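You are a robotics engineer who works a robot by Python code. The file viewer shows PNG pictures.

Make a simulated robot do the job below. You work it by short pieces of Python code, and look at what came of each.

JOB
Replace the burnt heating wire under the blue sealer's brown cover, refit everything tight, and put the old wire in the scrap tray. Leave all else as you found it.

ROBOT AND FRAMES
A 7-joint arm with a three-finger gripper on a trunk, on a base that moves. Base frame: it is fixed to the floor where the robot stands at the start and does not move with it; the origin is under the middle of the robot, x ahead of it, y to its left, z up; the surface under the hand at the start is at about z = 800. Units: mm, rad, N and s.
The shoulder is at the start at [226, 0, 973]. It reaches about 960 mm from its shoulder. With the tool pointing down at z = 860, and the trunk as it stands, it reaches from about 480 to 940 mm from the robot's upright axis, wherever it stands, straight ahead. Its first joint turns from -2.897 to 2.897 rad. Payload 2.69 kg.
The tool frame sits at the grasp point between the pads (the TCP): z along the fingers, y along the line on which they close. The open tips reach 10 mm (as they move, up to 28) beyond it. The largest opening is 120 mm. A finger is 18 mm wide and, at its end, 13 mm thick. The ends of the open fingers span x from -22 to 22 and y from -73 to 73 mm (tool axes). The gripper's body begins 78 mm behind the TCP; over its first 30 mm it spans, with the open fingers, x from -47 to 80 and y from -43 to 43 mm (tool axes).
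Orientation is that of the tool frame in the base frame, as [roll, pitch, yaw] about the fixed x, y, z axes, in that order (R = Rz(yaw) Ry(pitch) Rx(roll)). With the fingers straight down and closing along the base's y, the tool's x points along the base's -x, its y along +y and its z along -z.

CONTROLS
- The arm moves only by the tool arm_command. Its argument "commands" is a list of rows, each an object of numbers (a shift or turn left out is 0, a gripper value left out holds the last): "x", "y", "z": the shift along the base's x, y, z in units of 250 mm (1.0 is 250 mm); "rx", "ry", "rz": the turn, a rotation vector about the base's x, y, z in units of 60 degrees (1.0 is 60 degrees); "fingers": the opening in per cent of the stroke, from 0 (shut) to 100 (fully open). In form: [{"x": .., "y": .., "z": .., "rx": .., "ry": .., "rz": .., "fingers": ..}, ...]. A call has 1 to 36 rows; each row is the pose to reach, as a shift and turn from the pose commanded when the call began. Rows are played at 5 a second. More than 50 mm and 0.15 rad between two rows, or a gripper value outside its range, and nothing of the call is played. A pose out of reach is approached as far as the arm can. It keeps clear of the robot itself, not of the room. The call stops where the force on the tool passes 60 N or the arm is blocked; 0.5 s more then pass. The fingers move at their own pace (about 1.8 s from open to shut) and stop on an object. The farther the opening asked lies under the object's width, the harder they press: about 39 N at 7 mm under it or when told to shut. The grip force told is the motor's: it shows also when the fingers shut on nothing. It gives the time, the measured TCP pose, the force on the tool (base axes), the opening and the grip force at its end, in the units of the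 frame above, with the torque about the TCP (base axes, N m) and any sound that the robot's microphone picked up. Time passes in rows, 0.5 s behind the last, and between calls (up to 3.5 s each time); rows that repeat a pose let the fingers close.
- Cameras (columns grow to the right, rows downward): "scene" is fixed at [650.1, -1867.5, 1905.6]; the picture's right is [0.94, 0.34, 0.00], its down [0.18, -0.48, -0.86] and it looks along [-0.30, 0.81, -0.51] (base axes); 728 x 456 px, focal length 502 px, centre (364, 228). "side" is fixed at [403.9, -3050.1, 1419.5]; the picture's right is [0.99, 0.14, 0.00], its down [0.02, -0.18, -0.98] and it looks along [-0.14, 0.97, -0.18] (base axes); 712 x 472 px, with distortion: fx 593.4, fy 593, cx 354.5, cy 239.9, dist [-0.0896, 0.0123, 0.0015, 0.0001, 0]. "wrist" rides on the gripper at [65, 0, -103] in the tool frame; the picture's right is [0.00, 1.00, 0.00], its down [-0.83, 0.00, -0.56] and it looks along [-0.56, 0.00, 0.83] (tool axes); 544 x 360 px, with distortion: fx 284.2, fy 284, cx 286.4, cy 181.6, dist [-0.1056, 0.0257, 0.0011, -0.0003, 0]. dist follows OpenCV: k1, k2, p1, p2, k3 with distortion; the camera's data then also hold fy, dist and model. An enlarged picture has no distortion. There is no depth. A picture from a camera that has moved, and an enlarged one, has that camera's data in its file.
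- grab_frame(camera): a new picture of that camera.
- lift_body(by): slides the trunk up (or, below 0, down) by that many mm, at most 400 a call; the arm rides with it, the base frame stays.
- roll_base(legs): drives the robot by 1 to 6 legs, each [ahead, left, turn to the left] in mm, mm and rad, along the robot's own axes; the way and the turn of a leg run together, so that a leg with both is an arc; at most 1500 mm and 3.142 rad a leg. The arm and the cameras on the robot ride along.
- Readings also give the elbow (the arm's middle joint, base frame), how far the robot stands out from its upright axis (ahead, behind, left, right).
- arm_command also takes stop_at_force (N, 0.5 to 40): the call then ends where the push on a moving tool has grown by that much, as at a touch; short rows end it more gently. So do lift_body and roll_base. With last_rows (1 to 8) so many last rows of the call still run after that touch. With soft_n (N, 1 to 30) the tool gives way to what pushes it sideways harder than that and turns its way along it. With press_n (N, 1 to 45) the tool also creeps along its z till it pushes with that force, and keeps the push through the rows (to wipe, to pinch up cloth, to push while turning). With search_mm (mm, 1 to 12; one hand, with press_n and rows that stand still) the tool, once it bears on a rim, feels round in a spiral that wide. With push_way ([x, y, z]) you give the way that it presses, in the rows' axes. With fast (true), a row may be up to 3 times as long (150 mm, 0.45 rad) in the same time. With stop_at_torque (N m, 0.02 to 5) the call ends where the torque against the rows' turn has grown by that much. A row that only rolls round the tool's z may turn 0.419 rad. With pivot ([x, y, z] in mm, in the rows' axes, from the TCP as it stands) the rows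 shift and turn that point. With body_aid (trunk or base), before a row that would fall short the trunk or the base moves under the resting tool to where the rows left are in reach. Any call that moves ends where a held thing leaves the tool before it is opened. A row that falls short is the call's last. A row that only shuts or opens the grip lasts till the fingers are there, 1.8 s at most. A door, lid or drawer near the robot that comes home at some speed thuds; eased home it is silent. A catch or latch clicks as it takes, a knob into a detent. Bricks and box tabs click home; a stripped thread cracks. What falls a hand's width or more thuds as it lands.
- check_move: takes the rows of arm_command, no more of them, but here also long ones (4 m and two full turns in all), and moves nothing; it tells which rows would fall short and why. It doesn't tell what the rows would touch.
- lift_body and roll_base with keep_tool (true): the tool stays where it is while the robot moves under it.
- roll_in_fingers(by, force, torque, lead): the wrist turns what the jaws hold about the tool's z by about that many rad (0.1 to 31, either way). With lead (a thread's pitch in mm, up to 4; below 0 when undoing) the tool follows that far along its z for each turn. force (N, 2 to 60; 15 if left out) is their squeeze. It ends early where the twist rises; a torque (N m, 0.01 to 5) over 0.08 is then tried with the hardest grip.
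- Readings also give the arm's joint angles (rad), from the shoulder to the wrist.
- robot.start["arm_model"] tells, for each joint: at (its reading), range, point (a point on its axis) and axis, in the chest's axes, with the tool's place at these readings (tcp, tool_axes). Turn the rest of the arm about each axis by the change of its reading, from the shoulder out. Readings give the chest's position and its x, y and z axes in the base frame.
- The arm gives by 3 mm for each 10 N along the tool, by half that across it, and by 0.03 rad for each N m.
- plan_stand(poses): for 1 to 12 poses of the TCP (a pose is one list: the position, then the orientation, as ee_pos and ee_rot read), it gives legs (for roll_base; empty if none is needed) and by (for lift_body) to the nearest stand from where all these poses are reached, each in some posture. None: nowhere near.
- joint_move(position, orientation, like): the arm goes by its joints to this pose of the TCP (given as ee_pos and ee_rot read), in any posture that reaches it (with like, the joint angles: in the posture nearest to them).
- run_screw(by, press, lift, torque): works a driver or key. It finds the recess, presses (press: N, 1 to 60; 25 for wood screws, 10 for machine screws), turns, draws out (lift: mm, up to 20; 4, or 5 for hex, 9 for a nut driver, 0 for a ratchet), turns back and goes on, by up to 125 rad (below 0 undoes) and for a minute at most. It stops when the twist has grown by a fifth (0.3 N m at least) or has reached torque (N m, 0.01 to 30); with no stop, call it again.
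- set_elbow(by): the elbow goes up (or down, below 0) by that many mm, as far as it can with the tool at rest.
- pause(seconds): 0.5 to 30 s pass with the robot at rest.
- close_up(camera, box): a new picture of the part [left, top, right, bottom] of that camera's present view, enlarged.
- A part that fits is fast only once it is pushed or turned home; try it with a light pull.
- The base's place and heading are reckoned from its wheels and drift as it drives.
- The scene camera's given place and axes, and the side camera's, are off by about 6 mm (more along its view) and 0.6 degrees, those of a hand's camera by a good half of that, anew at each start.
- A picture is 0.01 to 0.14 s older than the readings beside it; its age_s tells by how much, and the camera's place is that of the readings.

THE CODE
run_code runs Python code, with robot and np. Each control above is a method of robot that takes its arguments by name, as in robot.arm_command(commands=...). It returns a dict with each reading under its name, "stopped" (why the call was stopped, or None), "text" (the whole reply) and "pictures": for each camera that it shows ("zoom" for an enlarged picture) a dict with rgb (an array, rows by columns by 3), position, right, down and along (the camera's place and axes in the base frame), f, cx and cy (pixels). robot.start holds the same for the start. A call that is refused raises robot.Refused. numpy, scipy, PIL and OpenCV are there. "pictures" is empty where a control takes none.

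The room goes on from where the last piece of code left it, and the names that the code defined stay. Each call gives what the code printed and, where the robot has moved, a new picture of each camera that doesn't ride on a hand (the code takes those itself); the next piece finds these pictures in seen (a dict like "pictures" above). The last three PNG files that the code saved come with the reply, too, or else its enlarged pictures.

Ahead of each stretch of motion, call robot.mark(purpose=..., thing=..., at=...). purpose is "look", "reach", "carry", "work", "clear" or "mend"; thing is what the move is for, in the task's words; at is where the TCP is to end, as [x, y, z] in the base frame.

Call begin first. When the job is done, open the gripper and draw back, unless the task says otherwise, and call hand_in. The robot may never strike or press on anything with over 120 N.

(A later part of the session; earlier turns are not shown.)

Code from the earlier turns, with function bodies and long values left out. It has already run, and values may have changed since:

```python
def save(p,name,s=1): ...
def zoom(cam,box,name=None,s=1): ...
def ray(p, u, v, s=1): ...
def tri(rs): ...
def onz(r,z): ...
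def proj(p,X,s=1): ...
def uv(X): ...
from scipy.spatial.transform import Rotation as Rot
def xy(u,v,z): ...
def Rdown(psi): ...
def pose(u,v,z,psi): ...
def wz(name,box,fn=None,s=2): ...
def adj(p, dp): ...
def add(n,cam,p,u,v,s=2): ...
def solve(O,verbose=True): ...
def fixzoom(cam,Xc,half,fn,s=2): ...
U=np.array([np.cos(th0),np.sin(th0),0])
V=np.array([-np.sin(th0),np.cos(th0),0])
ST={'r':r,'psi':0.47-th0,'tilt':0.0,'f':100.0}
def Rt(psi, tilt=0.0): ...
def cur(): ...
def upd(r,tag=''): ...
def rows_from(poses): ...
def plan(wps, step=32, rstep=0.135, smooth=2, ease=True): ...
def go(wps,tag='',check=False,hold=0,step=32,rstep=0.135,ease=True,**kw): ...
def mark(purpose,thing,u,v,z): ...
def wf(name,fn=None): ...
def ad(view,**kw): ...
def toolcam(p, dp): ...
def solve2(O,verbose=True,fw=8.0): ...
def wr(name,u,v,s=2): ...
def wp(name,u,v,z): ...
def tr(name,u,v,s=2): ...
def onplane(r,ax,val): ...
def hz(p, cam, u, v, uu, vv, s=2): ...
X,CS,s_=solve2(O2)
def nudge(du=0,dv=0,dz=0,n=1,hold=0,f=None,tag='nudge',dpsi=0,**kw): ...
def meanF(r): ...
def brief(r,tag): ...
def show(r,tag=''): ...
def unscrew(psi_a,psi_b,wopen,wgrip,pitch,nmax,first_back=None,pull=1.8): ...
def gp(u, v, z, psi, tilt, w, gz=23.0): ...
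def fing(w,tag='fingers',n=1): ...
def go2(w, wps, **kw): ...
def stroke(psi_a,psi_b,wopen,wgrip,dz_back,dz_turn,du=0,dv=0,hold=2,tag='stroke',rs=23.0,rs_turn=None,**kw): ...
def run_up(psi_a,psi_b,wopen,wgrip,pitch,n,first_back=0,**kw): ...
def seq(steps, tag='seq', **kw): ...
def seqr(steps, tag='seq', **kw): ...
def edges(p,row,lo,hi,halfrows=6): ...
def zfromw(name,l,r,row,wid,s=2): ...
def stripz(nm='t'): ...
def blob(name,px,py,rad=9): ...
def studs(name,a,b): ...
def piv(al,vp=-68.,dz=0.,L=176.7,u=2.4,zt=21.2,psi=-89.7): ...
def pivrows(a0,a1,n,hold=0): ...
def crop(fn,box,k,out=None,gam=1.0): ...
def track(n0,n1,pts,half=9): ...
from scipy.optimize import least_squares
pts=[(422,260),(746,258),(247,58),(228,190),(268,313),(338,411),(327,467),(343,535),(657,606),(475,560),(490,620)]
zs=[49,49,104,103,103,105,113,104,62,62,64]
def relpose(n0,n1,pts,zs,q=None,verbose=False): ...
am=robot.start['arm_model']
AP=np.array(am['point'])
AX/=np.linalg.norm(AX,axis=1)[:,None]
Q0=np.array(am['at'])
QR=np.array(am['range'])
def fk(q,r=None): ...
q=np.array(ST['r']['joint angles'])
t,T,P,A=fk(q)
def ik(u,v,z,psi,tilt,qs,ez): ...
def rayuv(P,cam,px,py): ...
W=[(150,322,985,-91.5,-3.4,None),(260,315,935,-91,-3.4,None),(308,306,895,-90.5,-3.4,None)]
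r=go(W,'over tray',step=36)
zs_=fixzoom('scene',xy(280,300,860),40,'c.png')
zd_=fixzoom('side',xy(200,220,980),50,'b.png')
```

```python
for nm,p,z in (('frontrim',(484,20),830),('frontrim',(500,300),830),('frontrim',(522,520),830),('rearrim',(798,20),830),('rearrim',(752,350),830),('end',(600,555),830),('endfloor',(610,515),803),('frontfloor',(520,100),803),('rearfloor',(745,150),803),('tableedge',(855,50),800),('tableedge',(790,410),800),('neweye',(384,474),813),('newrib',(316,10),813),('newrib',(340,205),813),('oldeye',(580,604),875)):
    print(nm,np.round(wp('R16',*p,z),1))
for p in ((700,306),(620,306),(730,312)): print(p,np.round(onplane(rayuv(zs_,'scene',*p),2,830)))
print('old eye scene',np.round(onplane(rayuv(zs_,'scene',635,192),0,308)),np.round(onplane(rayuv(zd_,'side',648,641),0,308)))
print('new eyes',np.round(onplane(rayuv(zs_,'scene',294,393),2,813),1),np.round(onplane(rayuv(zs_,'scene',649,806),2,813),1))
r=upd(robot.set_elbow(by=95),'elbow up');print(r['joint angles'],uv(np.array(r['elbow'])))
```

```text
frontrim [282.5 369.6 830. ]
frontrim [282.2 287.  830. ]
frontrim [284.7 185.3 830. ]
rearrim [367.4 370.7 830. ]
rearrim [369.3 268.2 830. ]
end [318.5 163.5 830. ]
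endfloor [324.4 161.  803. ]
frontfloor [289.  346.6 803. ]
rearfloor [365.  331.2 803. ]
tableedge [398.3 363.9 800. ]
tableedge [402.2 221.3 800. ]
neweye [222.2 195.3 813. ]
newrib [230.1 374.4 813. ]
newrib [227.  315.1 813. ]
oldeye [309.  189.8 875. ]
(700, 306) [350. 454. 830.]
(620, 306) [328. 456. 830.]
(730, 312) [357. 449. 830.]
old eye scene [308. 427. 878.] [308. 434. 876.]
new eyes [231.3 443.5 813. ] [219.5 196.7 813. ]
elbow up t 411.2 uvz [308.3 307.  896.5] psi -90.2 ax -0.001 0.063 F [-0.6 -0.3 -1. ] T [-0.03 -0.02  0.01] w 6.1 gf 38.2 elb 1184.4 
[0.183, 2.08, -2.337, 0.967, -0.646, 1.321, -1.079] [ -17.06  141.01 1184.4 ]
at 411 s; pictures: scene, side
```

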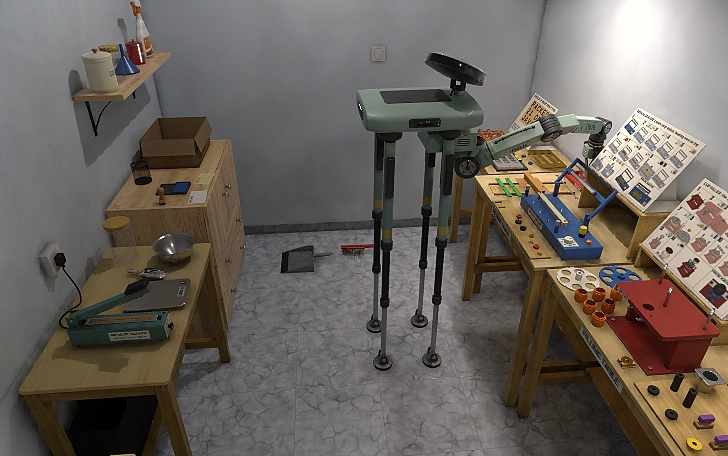

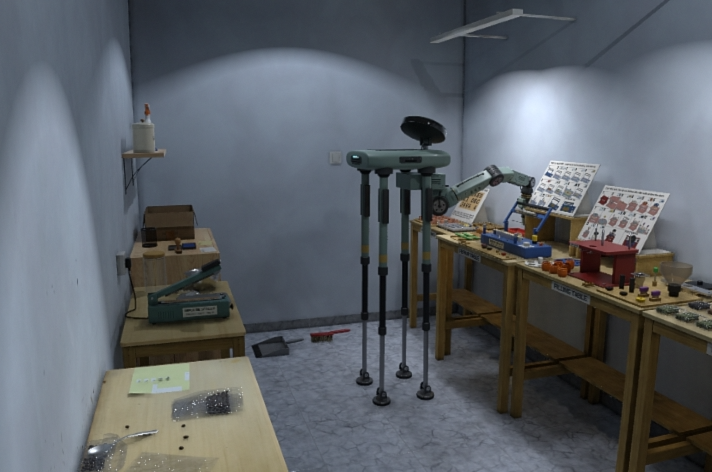

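```python
def lever_gap(r=None):
    r=r or ST['r'];t,T,P,A=fk(np.array(r['joint angles']),r);E,Wc=uv(P[3]),uv(P[5])
    pts_=[np.array([80,161,935.])*(1-s)+np.array([158,161,1036.])*s for s in np.linspace(0,1,9)]+[np.array([158,v,1036.]) for v in np.linspace(-157,161,12)]+[np.array([106,v,1004.]) for v in np.linspace(-100,100,9)]+[np.array([210,148,1003.])]
    d=Wc-E;best=min(np.linalg.norm(p-(E+d*np.clip((p-E)@d/(d@d),0,1))) for p in pts_);return round(best),np.round(E)
r=go([(314,303,850,-90.2,-3.4,None)],'into tray',step=20)
g=lever_gap();print(g)
if g[0]>80:
    r=nudge(dz=-17.5,n=4,tag='tray floor',stop_at_force=4);print(lever_gap())
    mark('clear','old wire',314,303,880)
    r=seq([(0,0,0,14),(0,0,0,14)],'release')
wf('R17','a.png')
zs_=fixzoom('scene',xy(280,300,860),40,'c.png');zd_=fixzoom('side',xy(200,220,980),50,'b.png')
```

```text
into tray t 412.4 uvz [315.3 301.8 850.3] psi -90.1 ax -0.005 0.049 F [ 0.2 -0.8  0.4] T [ 0.    0.03 -0.01] w 6.1 gf 37.8 elb 1143.9 
(94, array([   0.,  126., 1148.]))
tray floor t 413.6 uvz [314.2 302.5 832.2] psi -90.1 ax -0.005 0.049 F [-0.6  0.5 -0.1] T [ 0.04  0.01 -0.02] w 6.1 gf 37.7 elb 1126.6 
(72, array([   5.,  113., 1126.]))
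release t 414.4 uvz [314.2 302.3 832.2] psi -90.1 ax -0.005 0.049 F [-0.3  0.4  0.2] T [ 0.    0.01 -0.01] w 14.0 gf 0.1 elb 1126.6
at 414 s; pictures: scene, side, a.png, c.png, b.png
```

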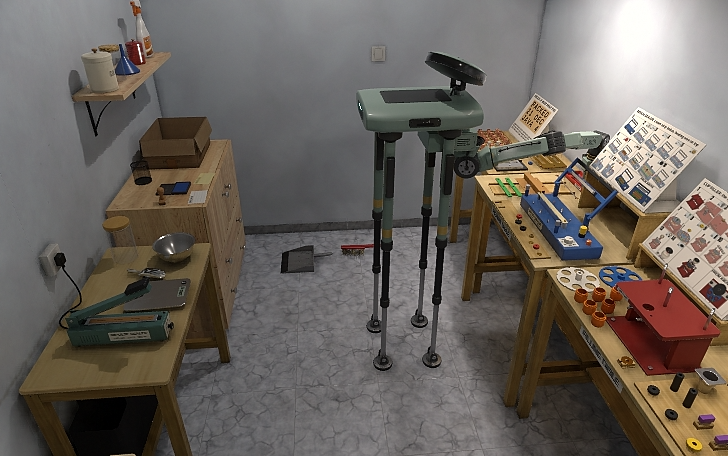

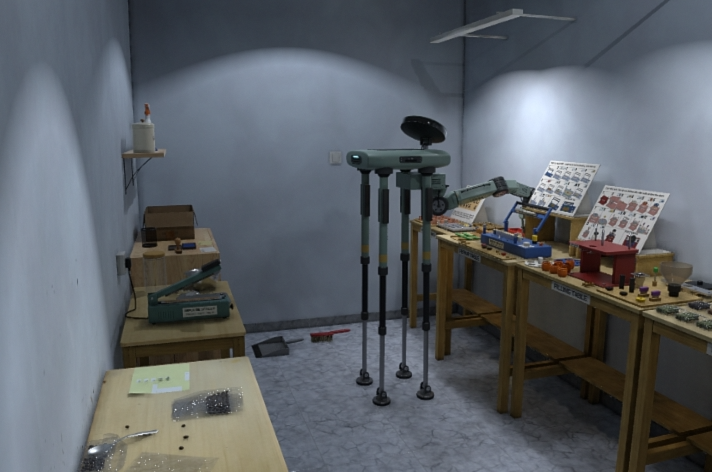

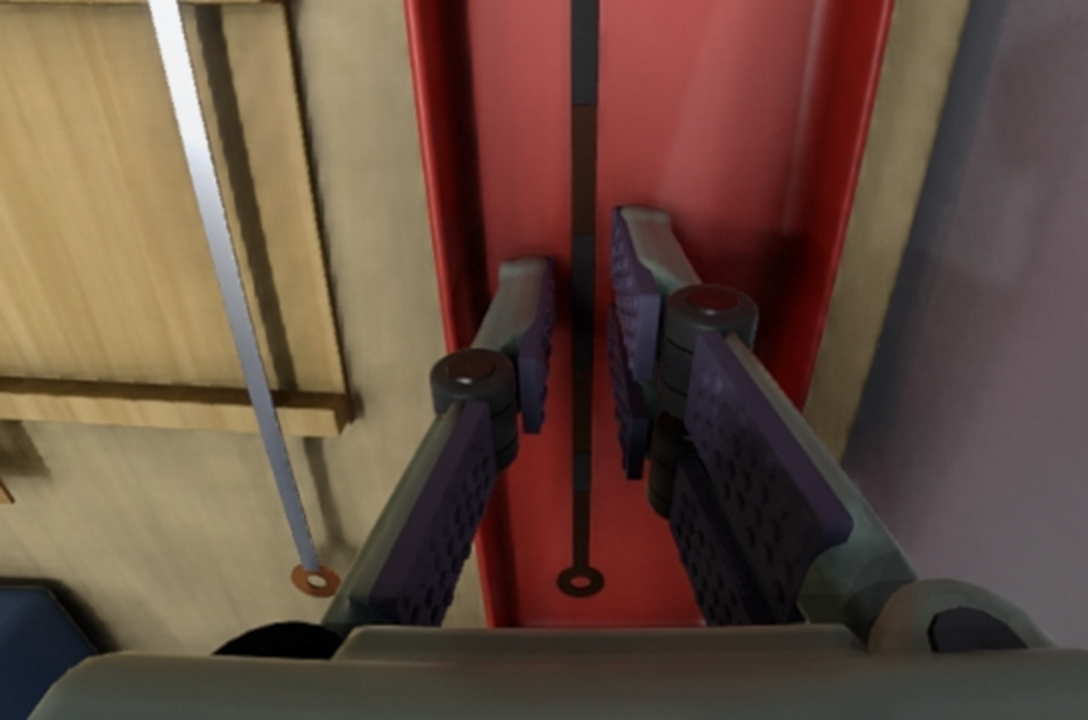

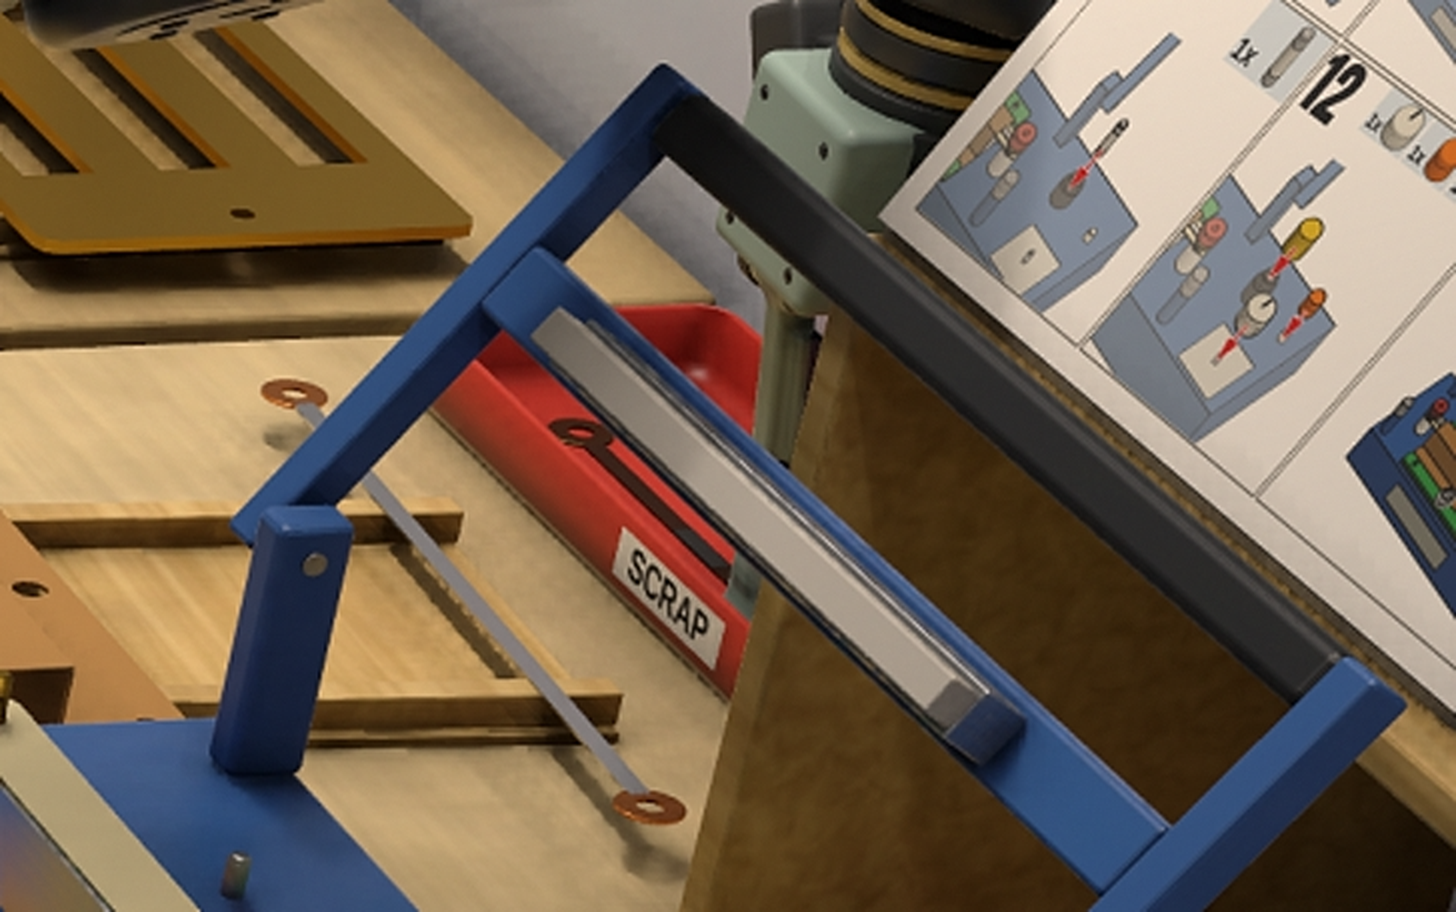

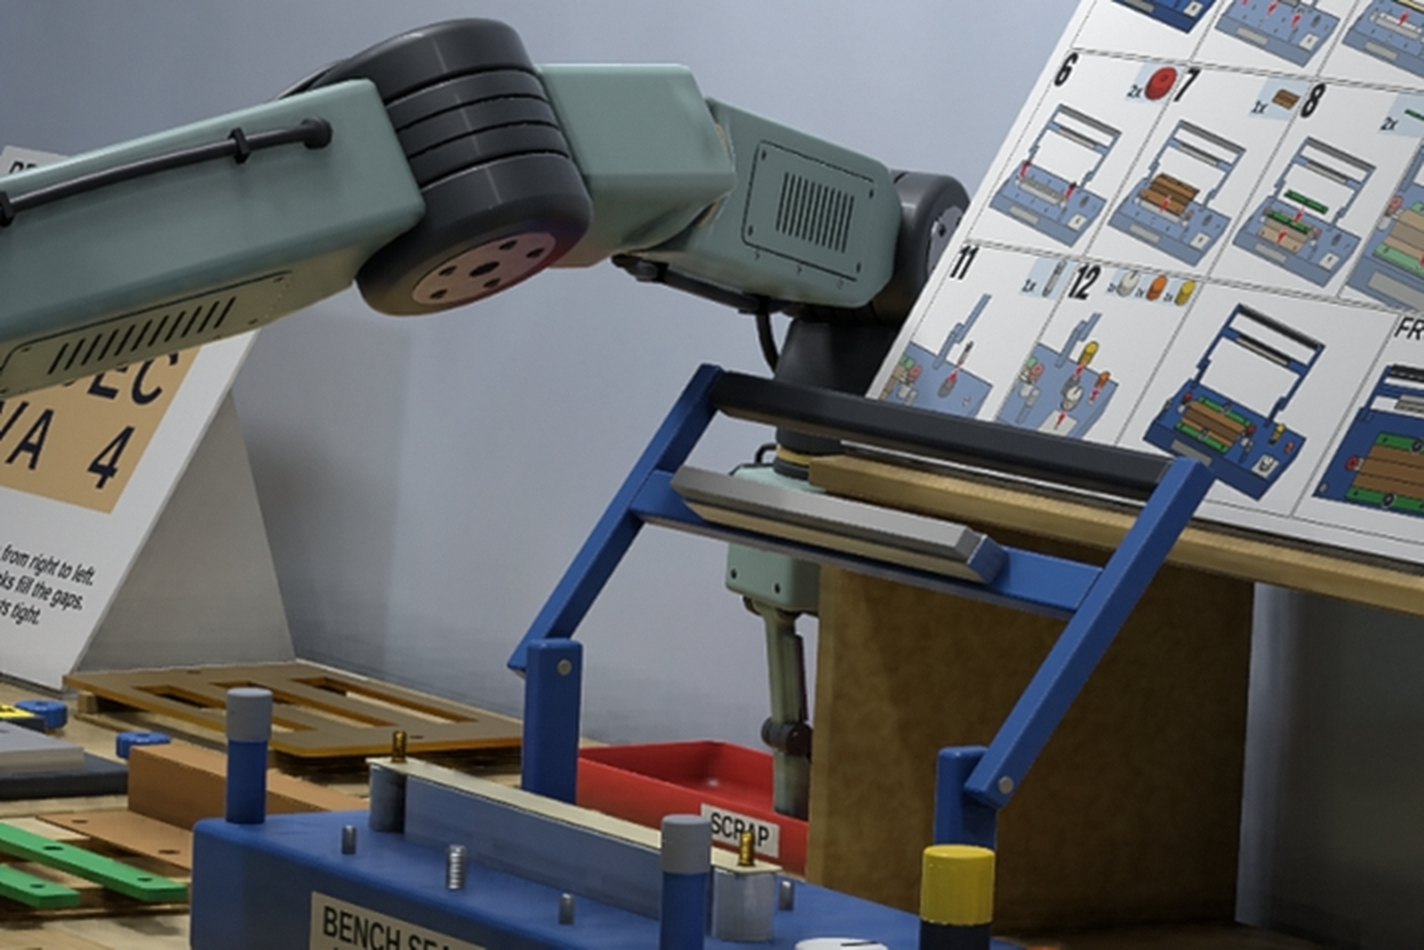

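```python
def tri2(*obs):
    X=tri([wr(n,x,y) for n,x,y in obs]);X=X[0] if isinstance(X,tuple) else X;return np.round(uv(X),1)
print('eye',tri2(('R15',884,420),('R16',384,474),('R17',316,581)),tri2(('R15',884,420),('R17',316,581)))
for z in (800,803,806,809,812):
    print(z,'board edge R15',np.round(wp('R15',1000,170,z)[:2],1),'R17',np.round(wp('R17',317,200,z)[:2],1),'R16',np.round(wp('R16',407,200,z)[:2],1))
print('ribbon',[np.round(wp('R17',*p,813),1) for p in ((166,5),(210,200),(262,400),(316,581))])
wz('R17z',[60,150,220,310],'a.png')
```

```text
eye [221.4 196.1 811.8] [221.1 197.  811.9]
800 board edge R15 [251.5 327.5] R17 [248.1 326. ] R16 [246.6 313.1]
803 board edge R15 [249.3 328.1] R17 [249.5 326.8] R16 [247.5 313.9]
806 board edge R15 [247.  328.7] R17 [250.9 327.6] R16 [248.4 314.6]
809 board edge R15 [244.7 329.3] R17 [252.3 328.3] R16 [249.3 315.4]
812 board edge R15 [242.4 329.9] R17 [253.7 329.1] R16 [250.2 316.1]
ribbon [array([230.7, 369.9, 813. ]), array([228.4, 330.1, 813. ]), array([225.6, 274.3, 813. ]), array([221.6, 196.9, 813. ])]
at 414 s; pictures: a.png
```

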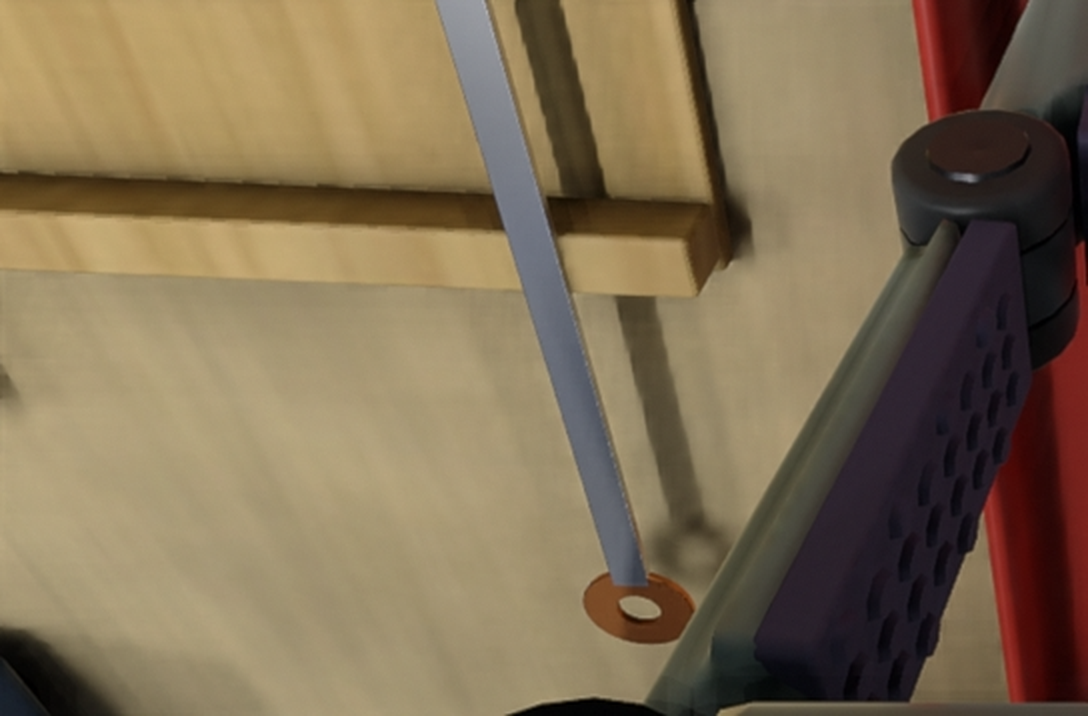

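```python
mark('reach','new wire',227.6,321.3,832)
r=go([(312,303,852,-90.3,-3,16),(298,307,866,-90.8,-2.4,16),(255,317,868,-92.2,-0.6,16),(227.6,321.3,860,-92.9,0,16)],'over new wire',step=28)
print(lever_gap(),r['joint angles'])
wf('R18','a.png')
wz('R18z',[230,20,350,320],'b.png')
```

```text
over new wire t 416.2 uvz [227.1 320.8 860.7] psi -93.3 ax 0.008 0.005 F [-1.1 -0.5  0.2] T [-0.02  0.01  0.  ] w 16.1 gf 0.0 elb 1155.1 
(103, array([ -18.,   58., 1155.])) [0.45, 1.951, -1.859, 1.426, -1.147, 1.354, -0.604]
at 416 s; pictures: scene, side, a.png, b.png
```

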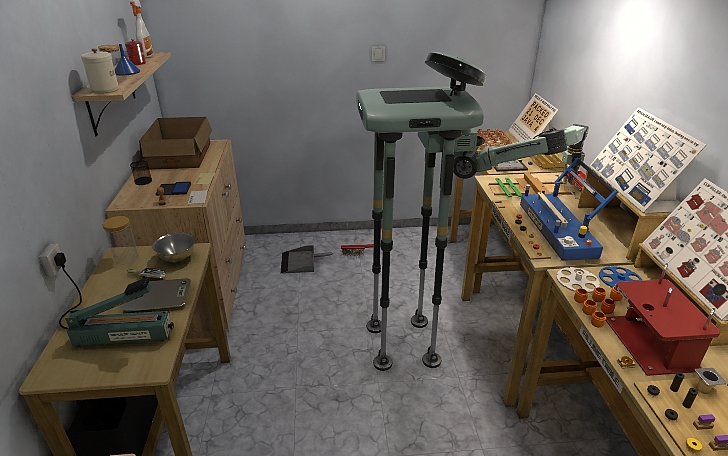

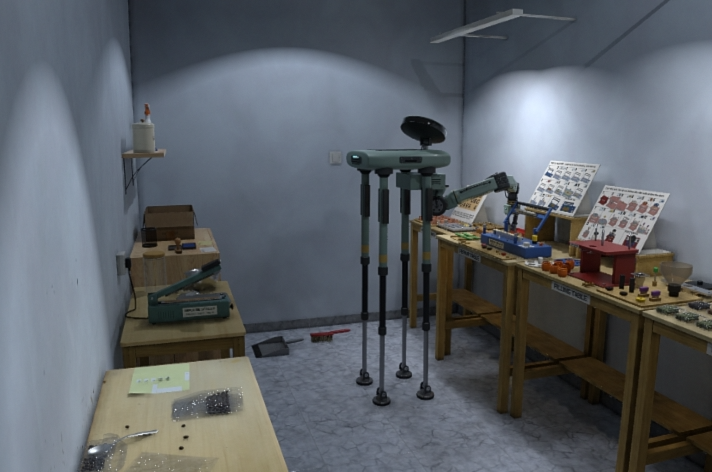

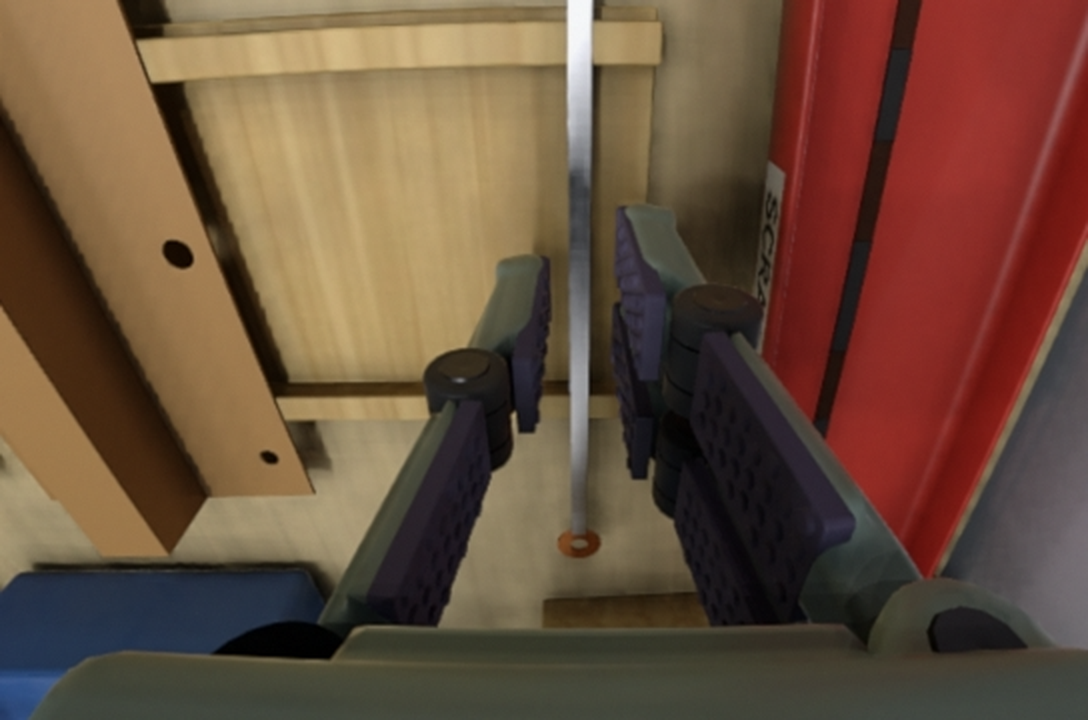

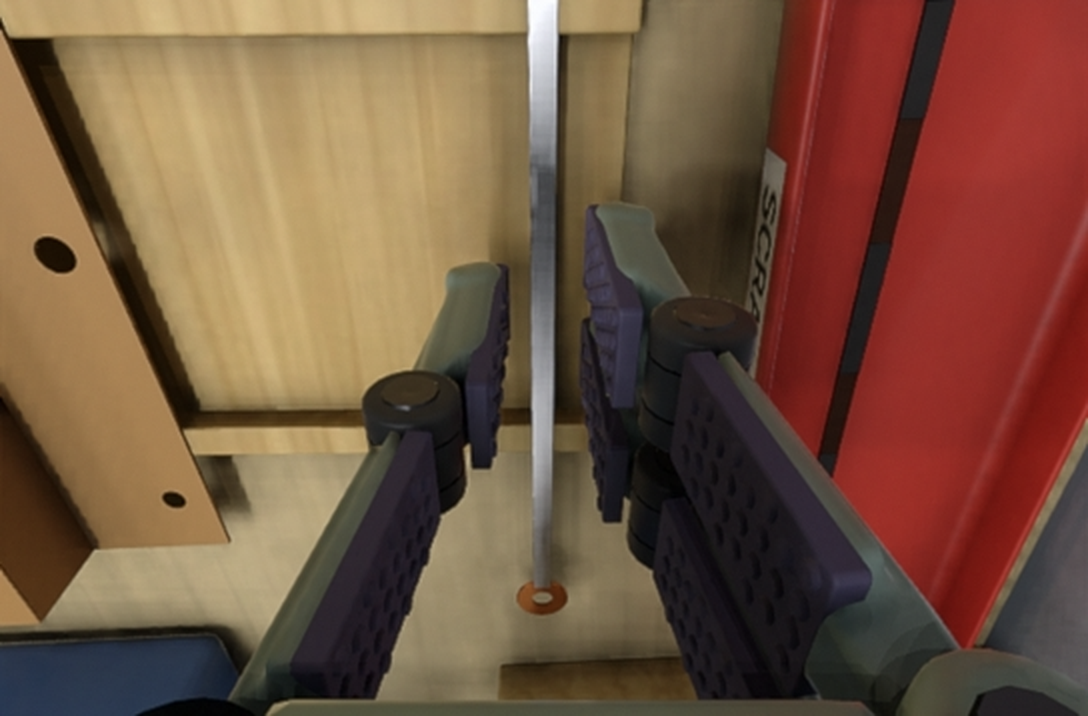

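```python
for p in ((580,20),(580,280),(579,543)): print(np.round(onplane(tr('R18',*p),2,50.0),2))
for p,z in (((585,20),24),((581,400),19),((580,604),13)): print('ref',np.round(onplane(tr('R14',*p),2,z),2))
r=seq([(-0.3,0,-10,None),(-0.6,0,-21,None),(-0.7,0,-27,None),(-0.7,0,-28.3,None),(-0.7,0,-28.3,None)],'down to wire')
print(lever_gap())
wf('R19','a.png')
for p in ((580,20),(580,280)): print(np.round(onplane(tr('R19',*p),2,22.0),2))
wz('R19z',[230,20,350,320],'b.png')
zs_=fixzoom('scene',xy(228,320,830),30,'c.png')
```

```text
[60.8  -0.76 50.  ]
[-7.94 -0.45 50.  ]
[-128.29   -0.16   50.  ]
ref [61.56 -0.01 24.  ]
ref [-28.97  -0.33  19.  ]
ref [-115.53   -0.11   13.  ]
down to wire t 417.3 uvz [226.7 319.7 832.8] psi -93.2 ax 0.006 0.005 F [ 0.2  0.2 -0.4] T [-0.01 -0.    0.  ] w 16.1 gf 0.1 elb 1142.2 
(86, array([ -13.,   58., 1142.]))
[61.61 -1.02 22.  ]
[ 5.4  -0.76 22.  ]
at 417 s; pictures: scene, side, a.png, b.png, c.png
```

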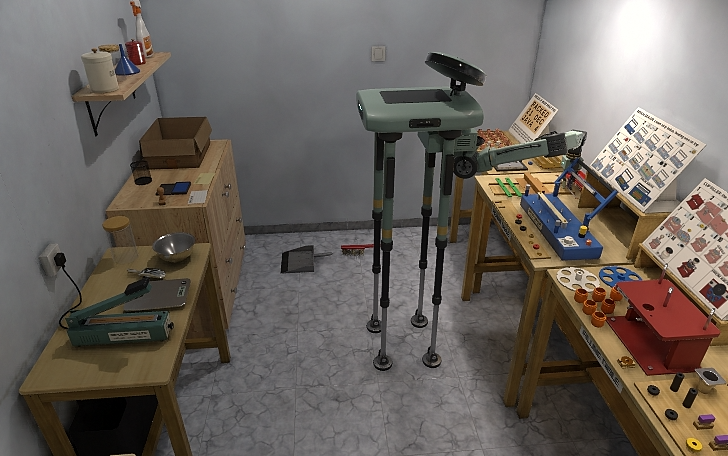

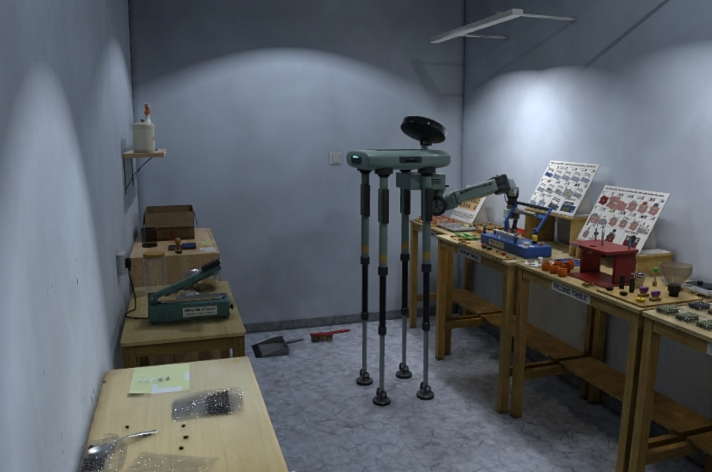

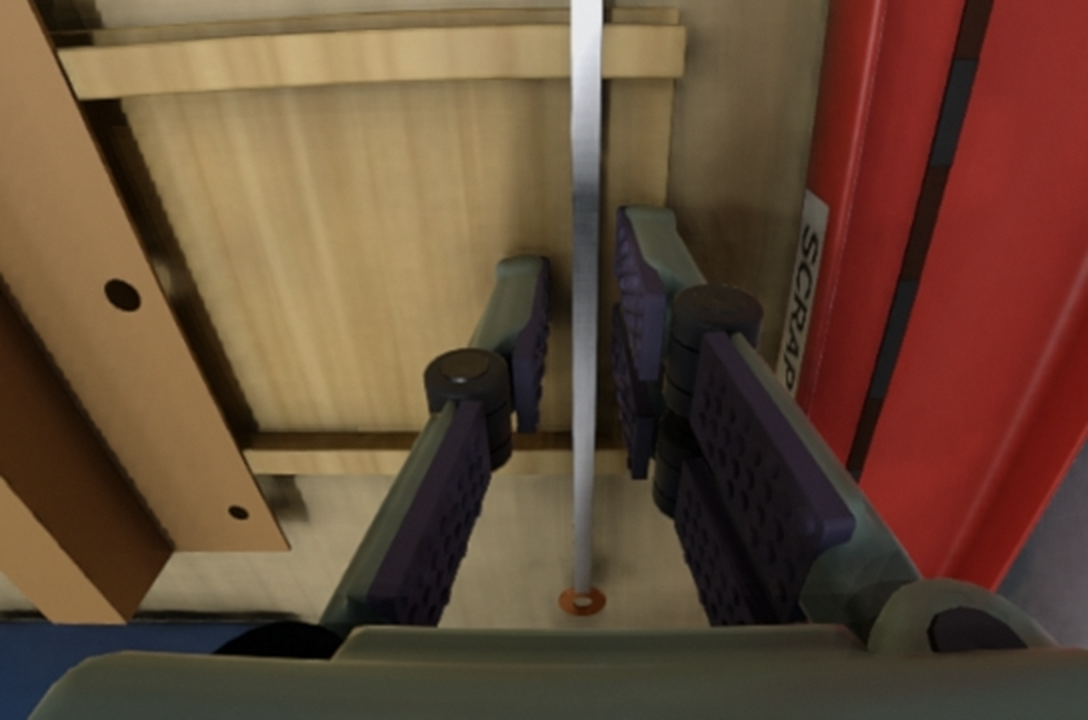

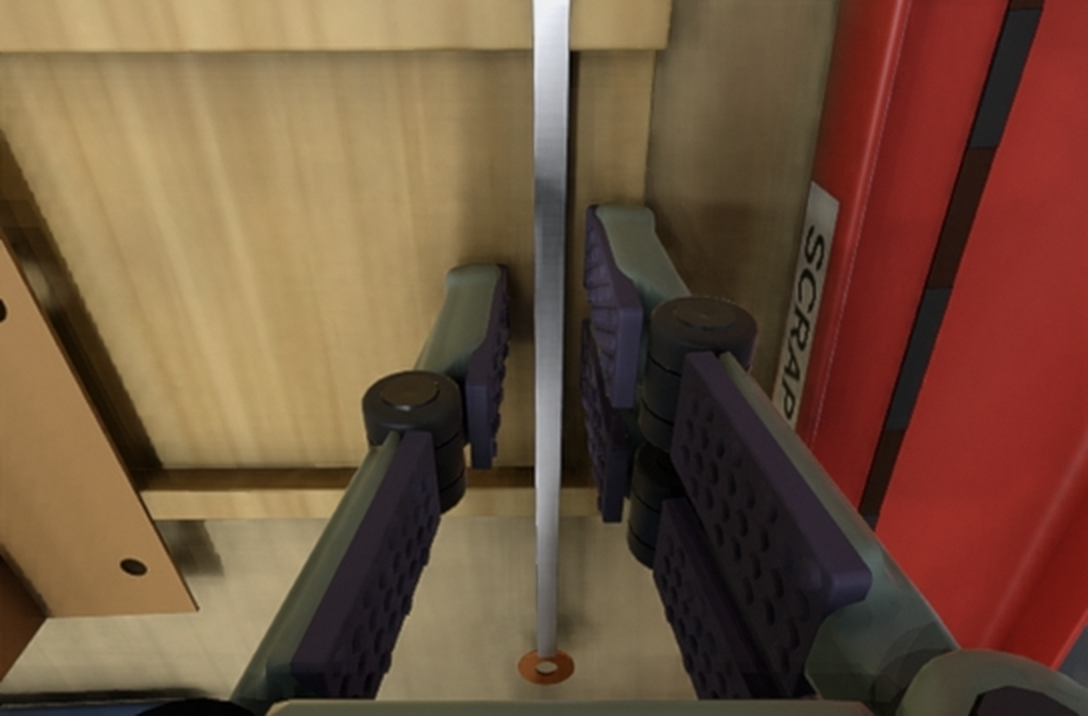

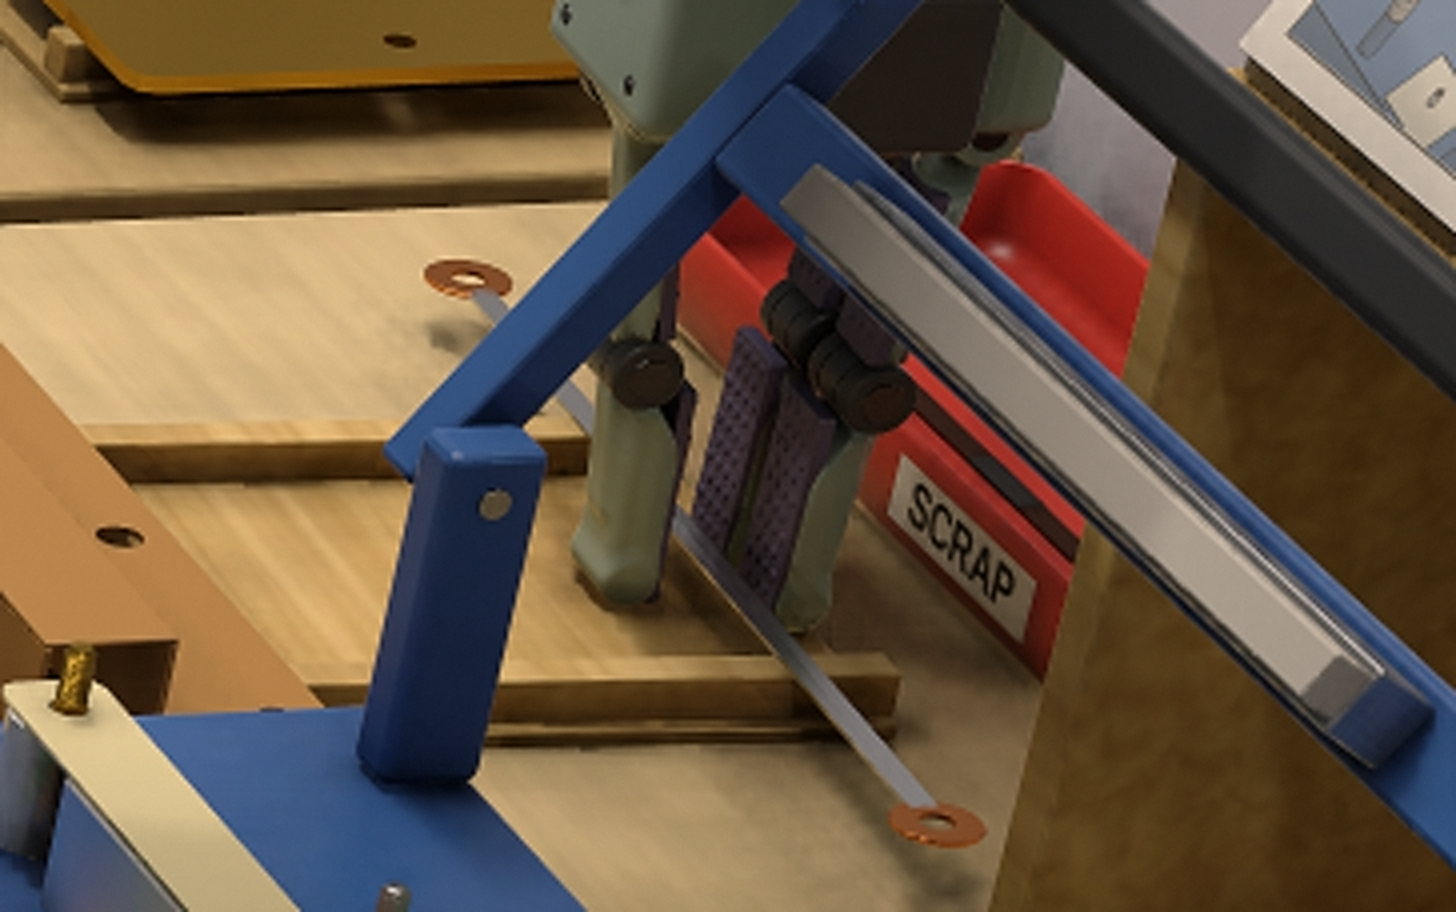

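```python
print('eye',tri2(('R18',579,543),('R19',582,601)),tri2(('R17',316,581),('R19',582,601)))
r=seq([(0.2,0,-0.2,9),(0.2,0,-0.7,0),(0.2,0,-0.7,0),(0.2,0,-0.7,0)],'grip new wire')
wf('R20','a.png')
wz('R20z',[250,265,330,320],'b.png')
zs_=fixzoom('scene',xy(228,320,830),30,'c.png')
```

```text
eye [220.9 195.8 812.2] [221.1 195.9 812.2]
grip new wire t 418.9 uvz [227.6 321.  831.9] psi -93.3 ax 0.008 0.006 F [0.7 0.6 1.9] T [0.02 0.01 0.03] w 5.7 gf 37.9 elb 1141.6
at 419 s; pictures: scene, side, a.png, b.png, c.png
```

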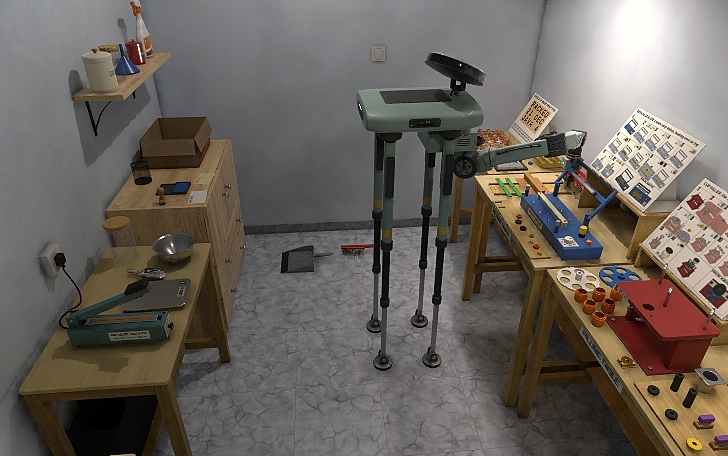

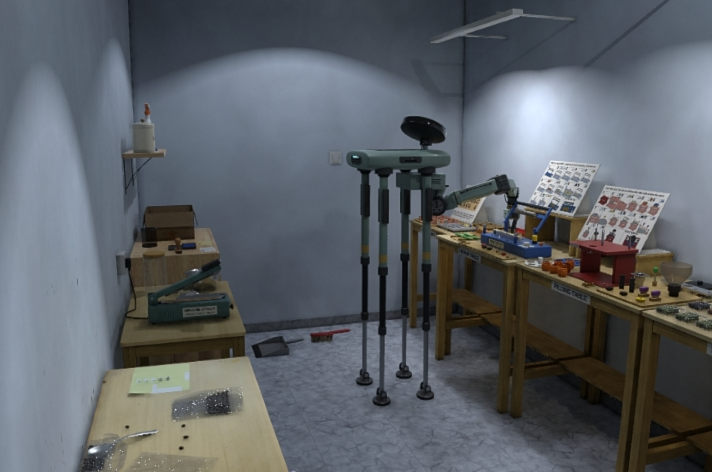

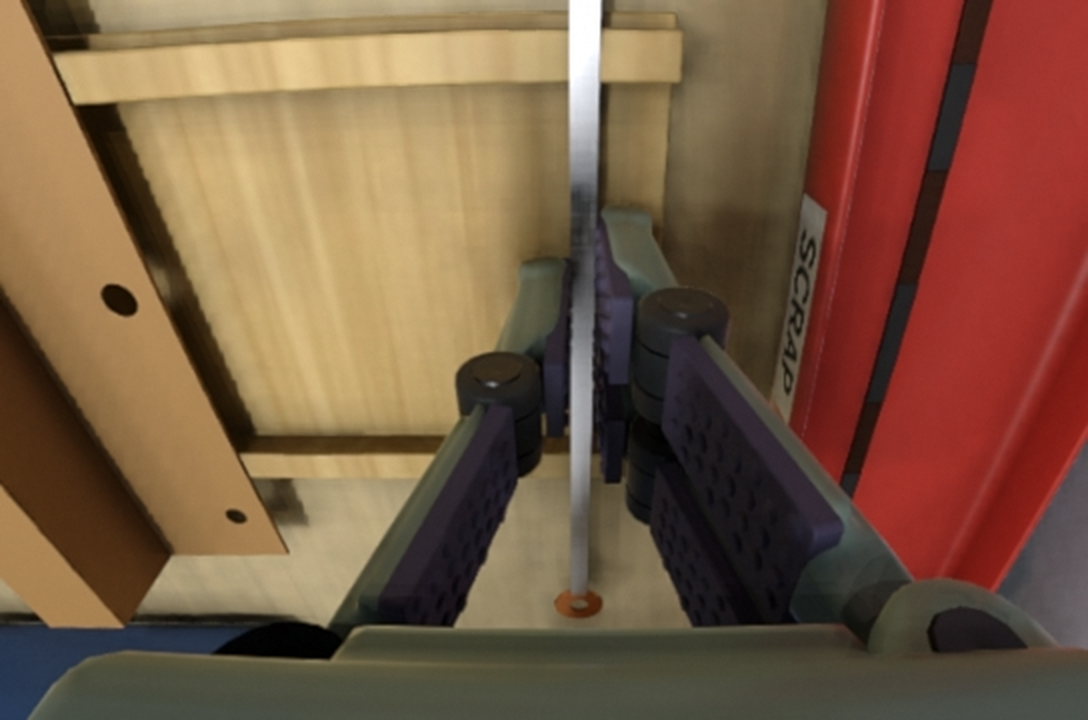

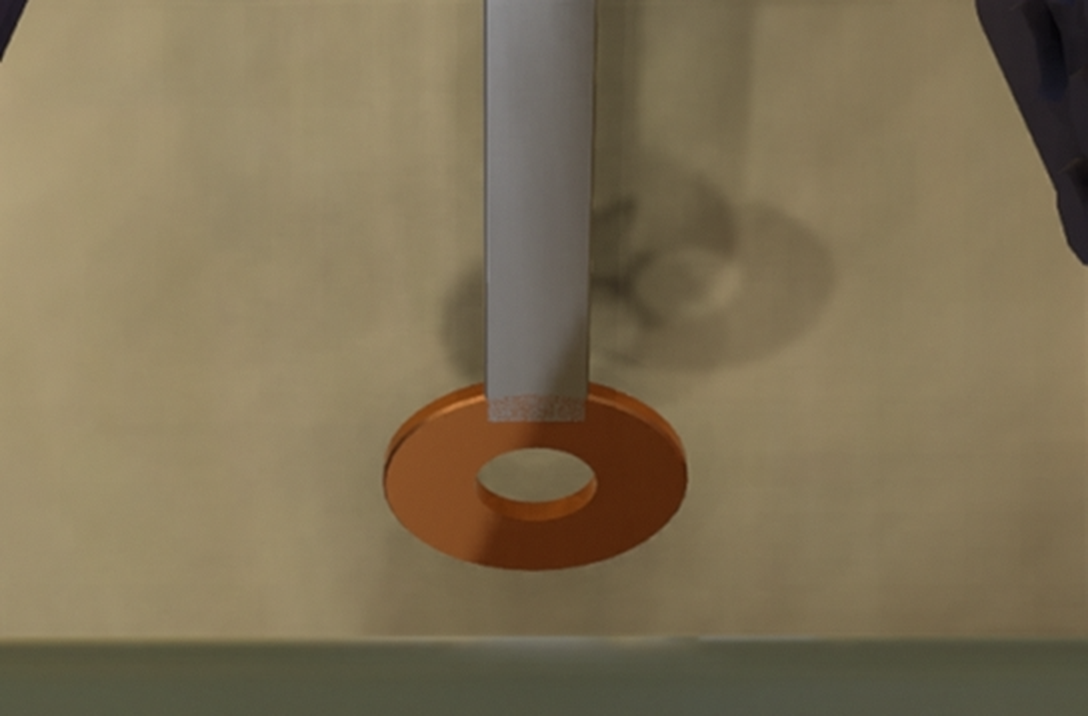

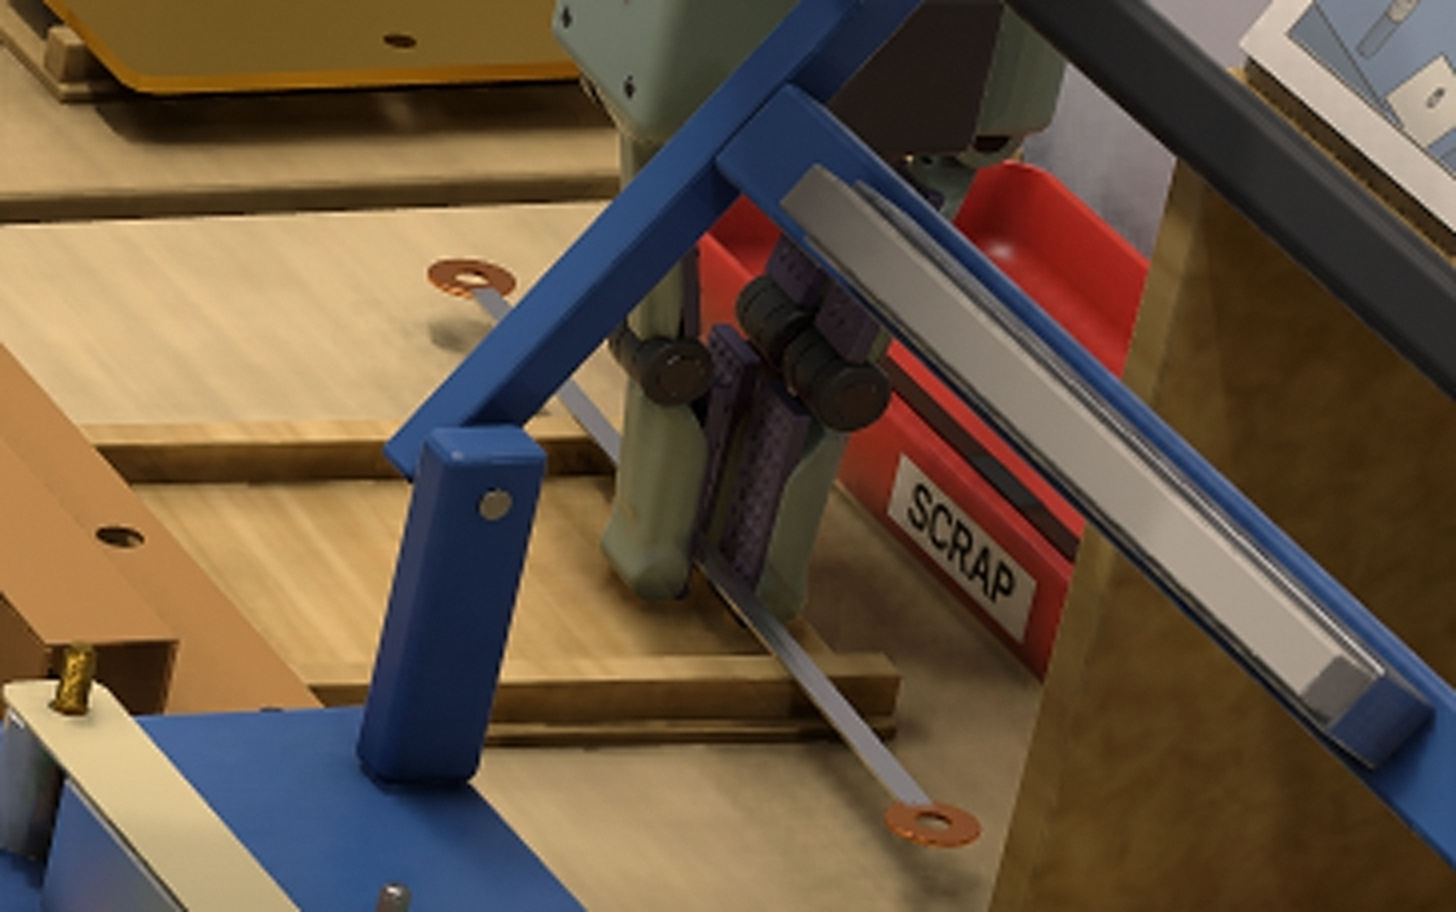

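```python
mark('carry','new wire onto the studs',2.4,-0.3,913.5)
W=[(226,322,860,-93.2,-0.3,None),(195,326,905,-92.5,-0.3,None),(90,326,960,-91,-0.3,None),(25,300,982,-90,-0.3,None),(5,220,990,-89.9,-0.3,None),(2.4,60,992,-89.9,-0.3,None),(2.4,-0.3,992,-89.9,-0.3,None)]
go(W,check=True)
r=go(W,'carry new wire',step=36)
wf('R21','a.png')
print(r['gripper_width'],r['joint angles'])
if r['gripper_width']>5 and abs(uv(cur()[0])[2]-992)<3:
    r=upd(robot.lift_body(by=-65),'trunk down')
wf('R22','a.png')
relpose('R1','R22',pts,zs)
wz('R22z',[250,265,330,320],'b.png')
fixzoom('side',xy(2,-10,890),24,'c.png')
```

```text
20 every row is in reach
carry new wire t 423.0 uvz [  1.6   0.2 991.2] psi -89.6 ax -0.005 0.001 F [ 0.2 -0.4  0.1] T [0.02 0.   0.  ] w 5.7 gf 37.8 elb 1143.2 
5.7 [1.585, 1.855, -1.182, 2.07, -1.126, 1.759, -0.963]
trunk down t 424.3 uvz [  2.3   1.  926.5] psi -89.6 ax -0.005 0.001 F [ 0.  -0.7 -0.2] T [ 0.01  0.02 -0.02] w 5.7 gf 37.8 elb 1083.9 
R1 -> R22 shift(tool) [ 0.76  0.38 -5.9 ] rot deg [ 0.08  0.13 -0.32] res [ 0.08 18.94  0.17  0.07  0.05  0.11  0.01  0.36  0.2  79.54  7.64]
at 424 s; pictures: scene, side, a.png, b.png, c.png
```

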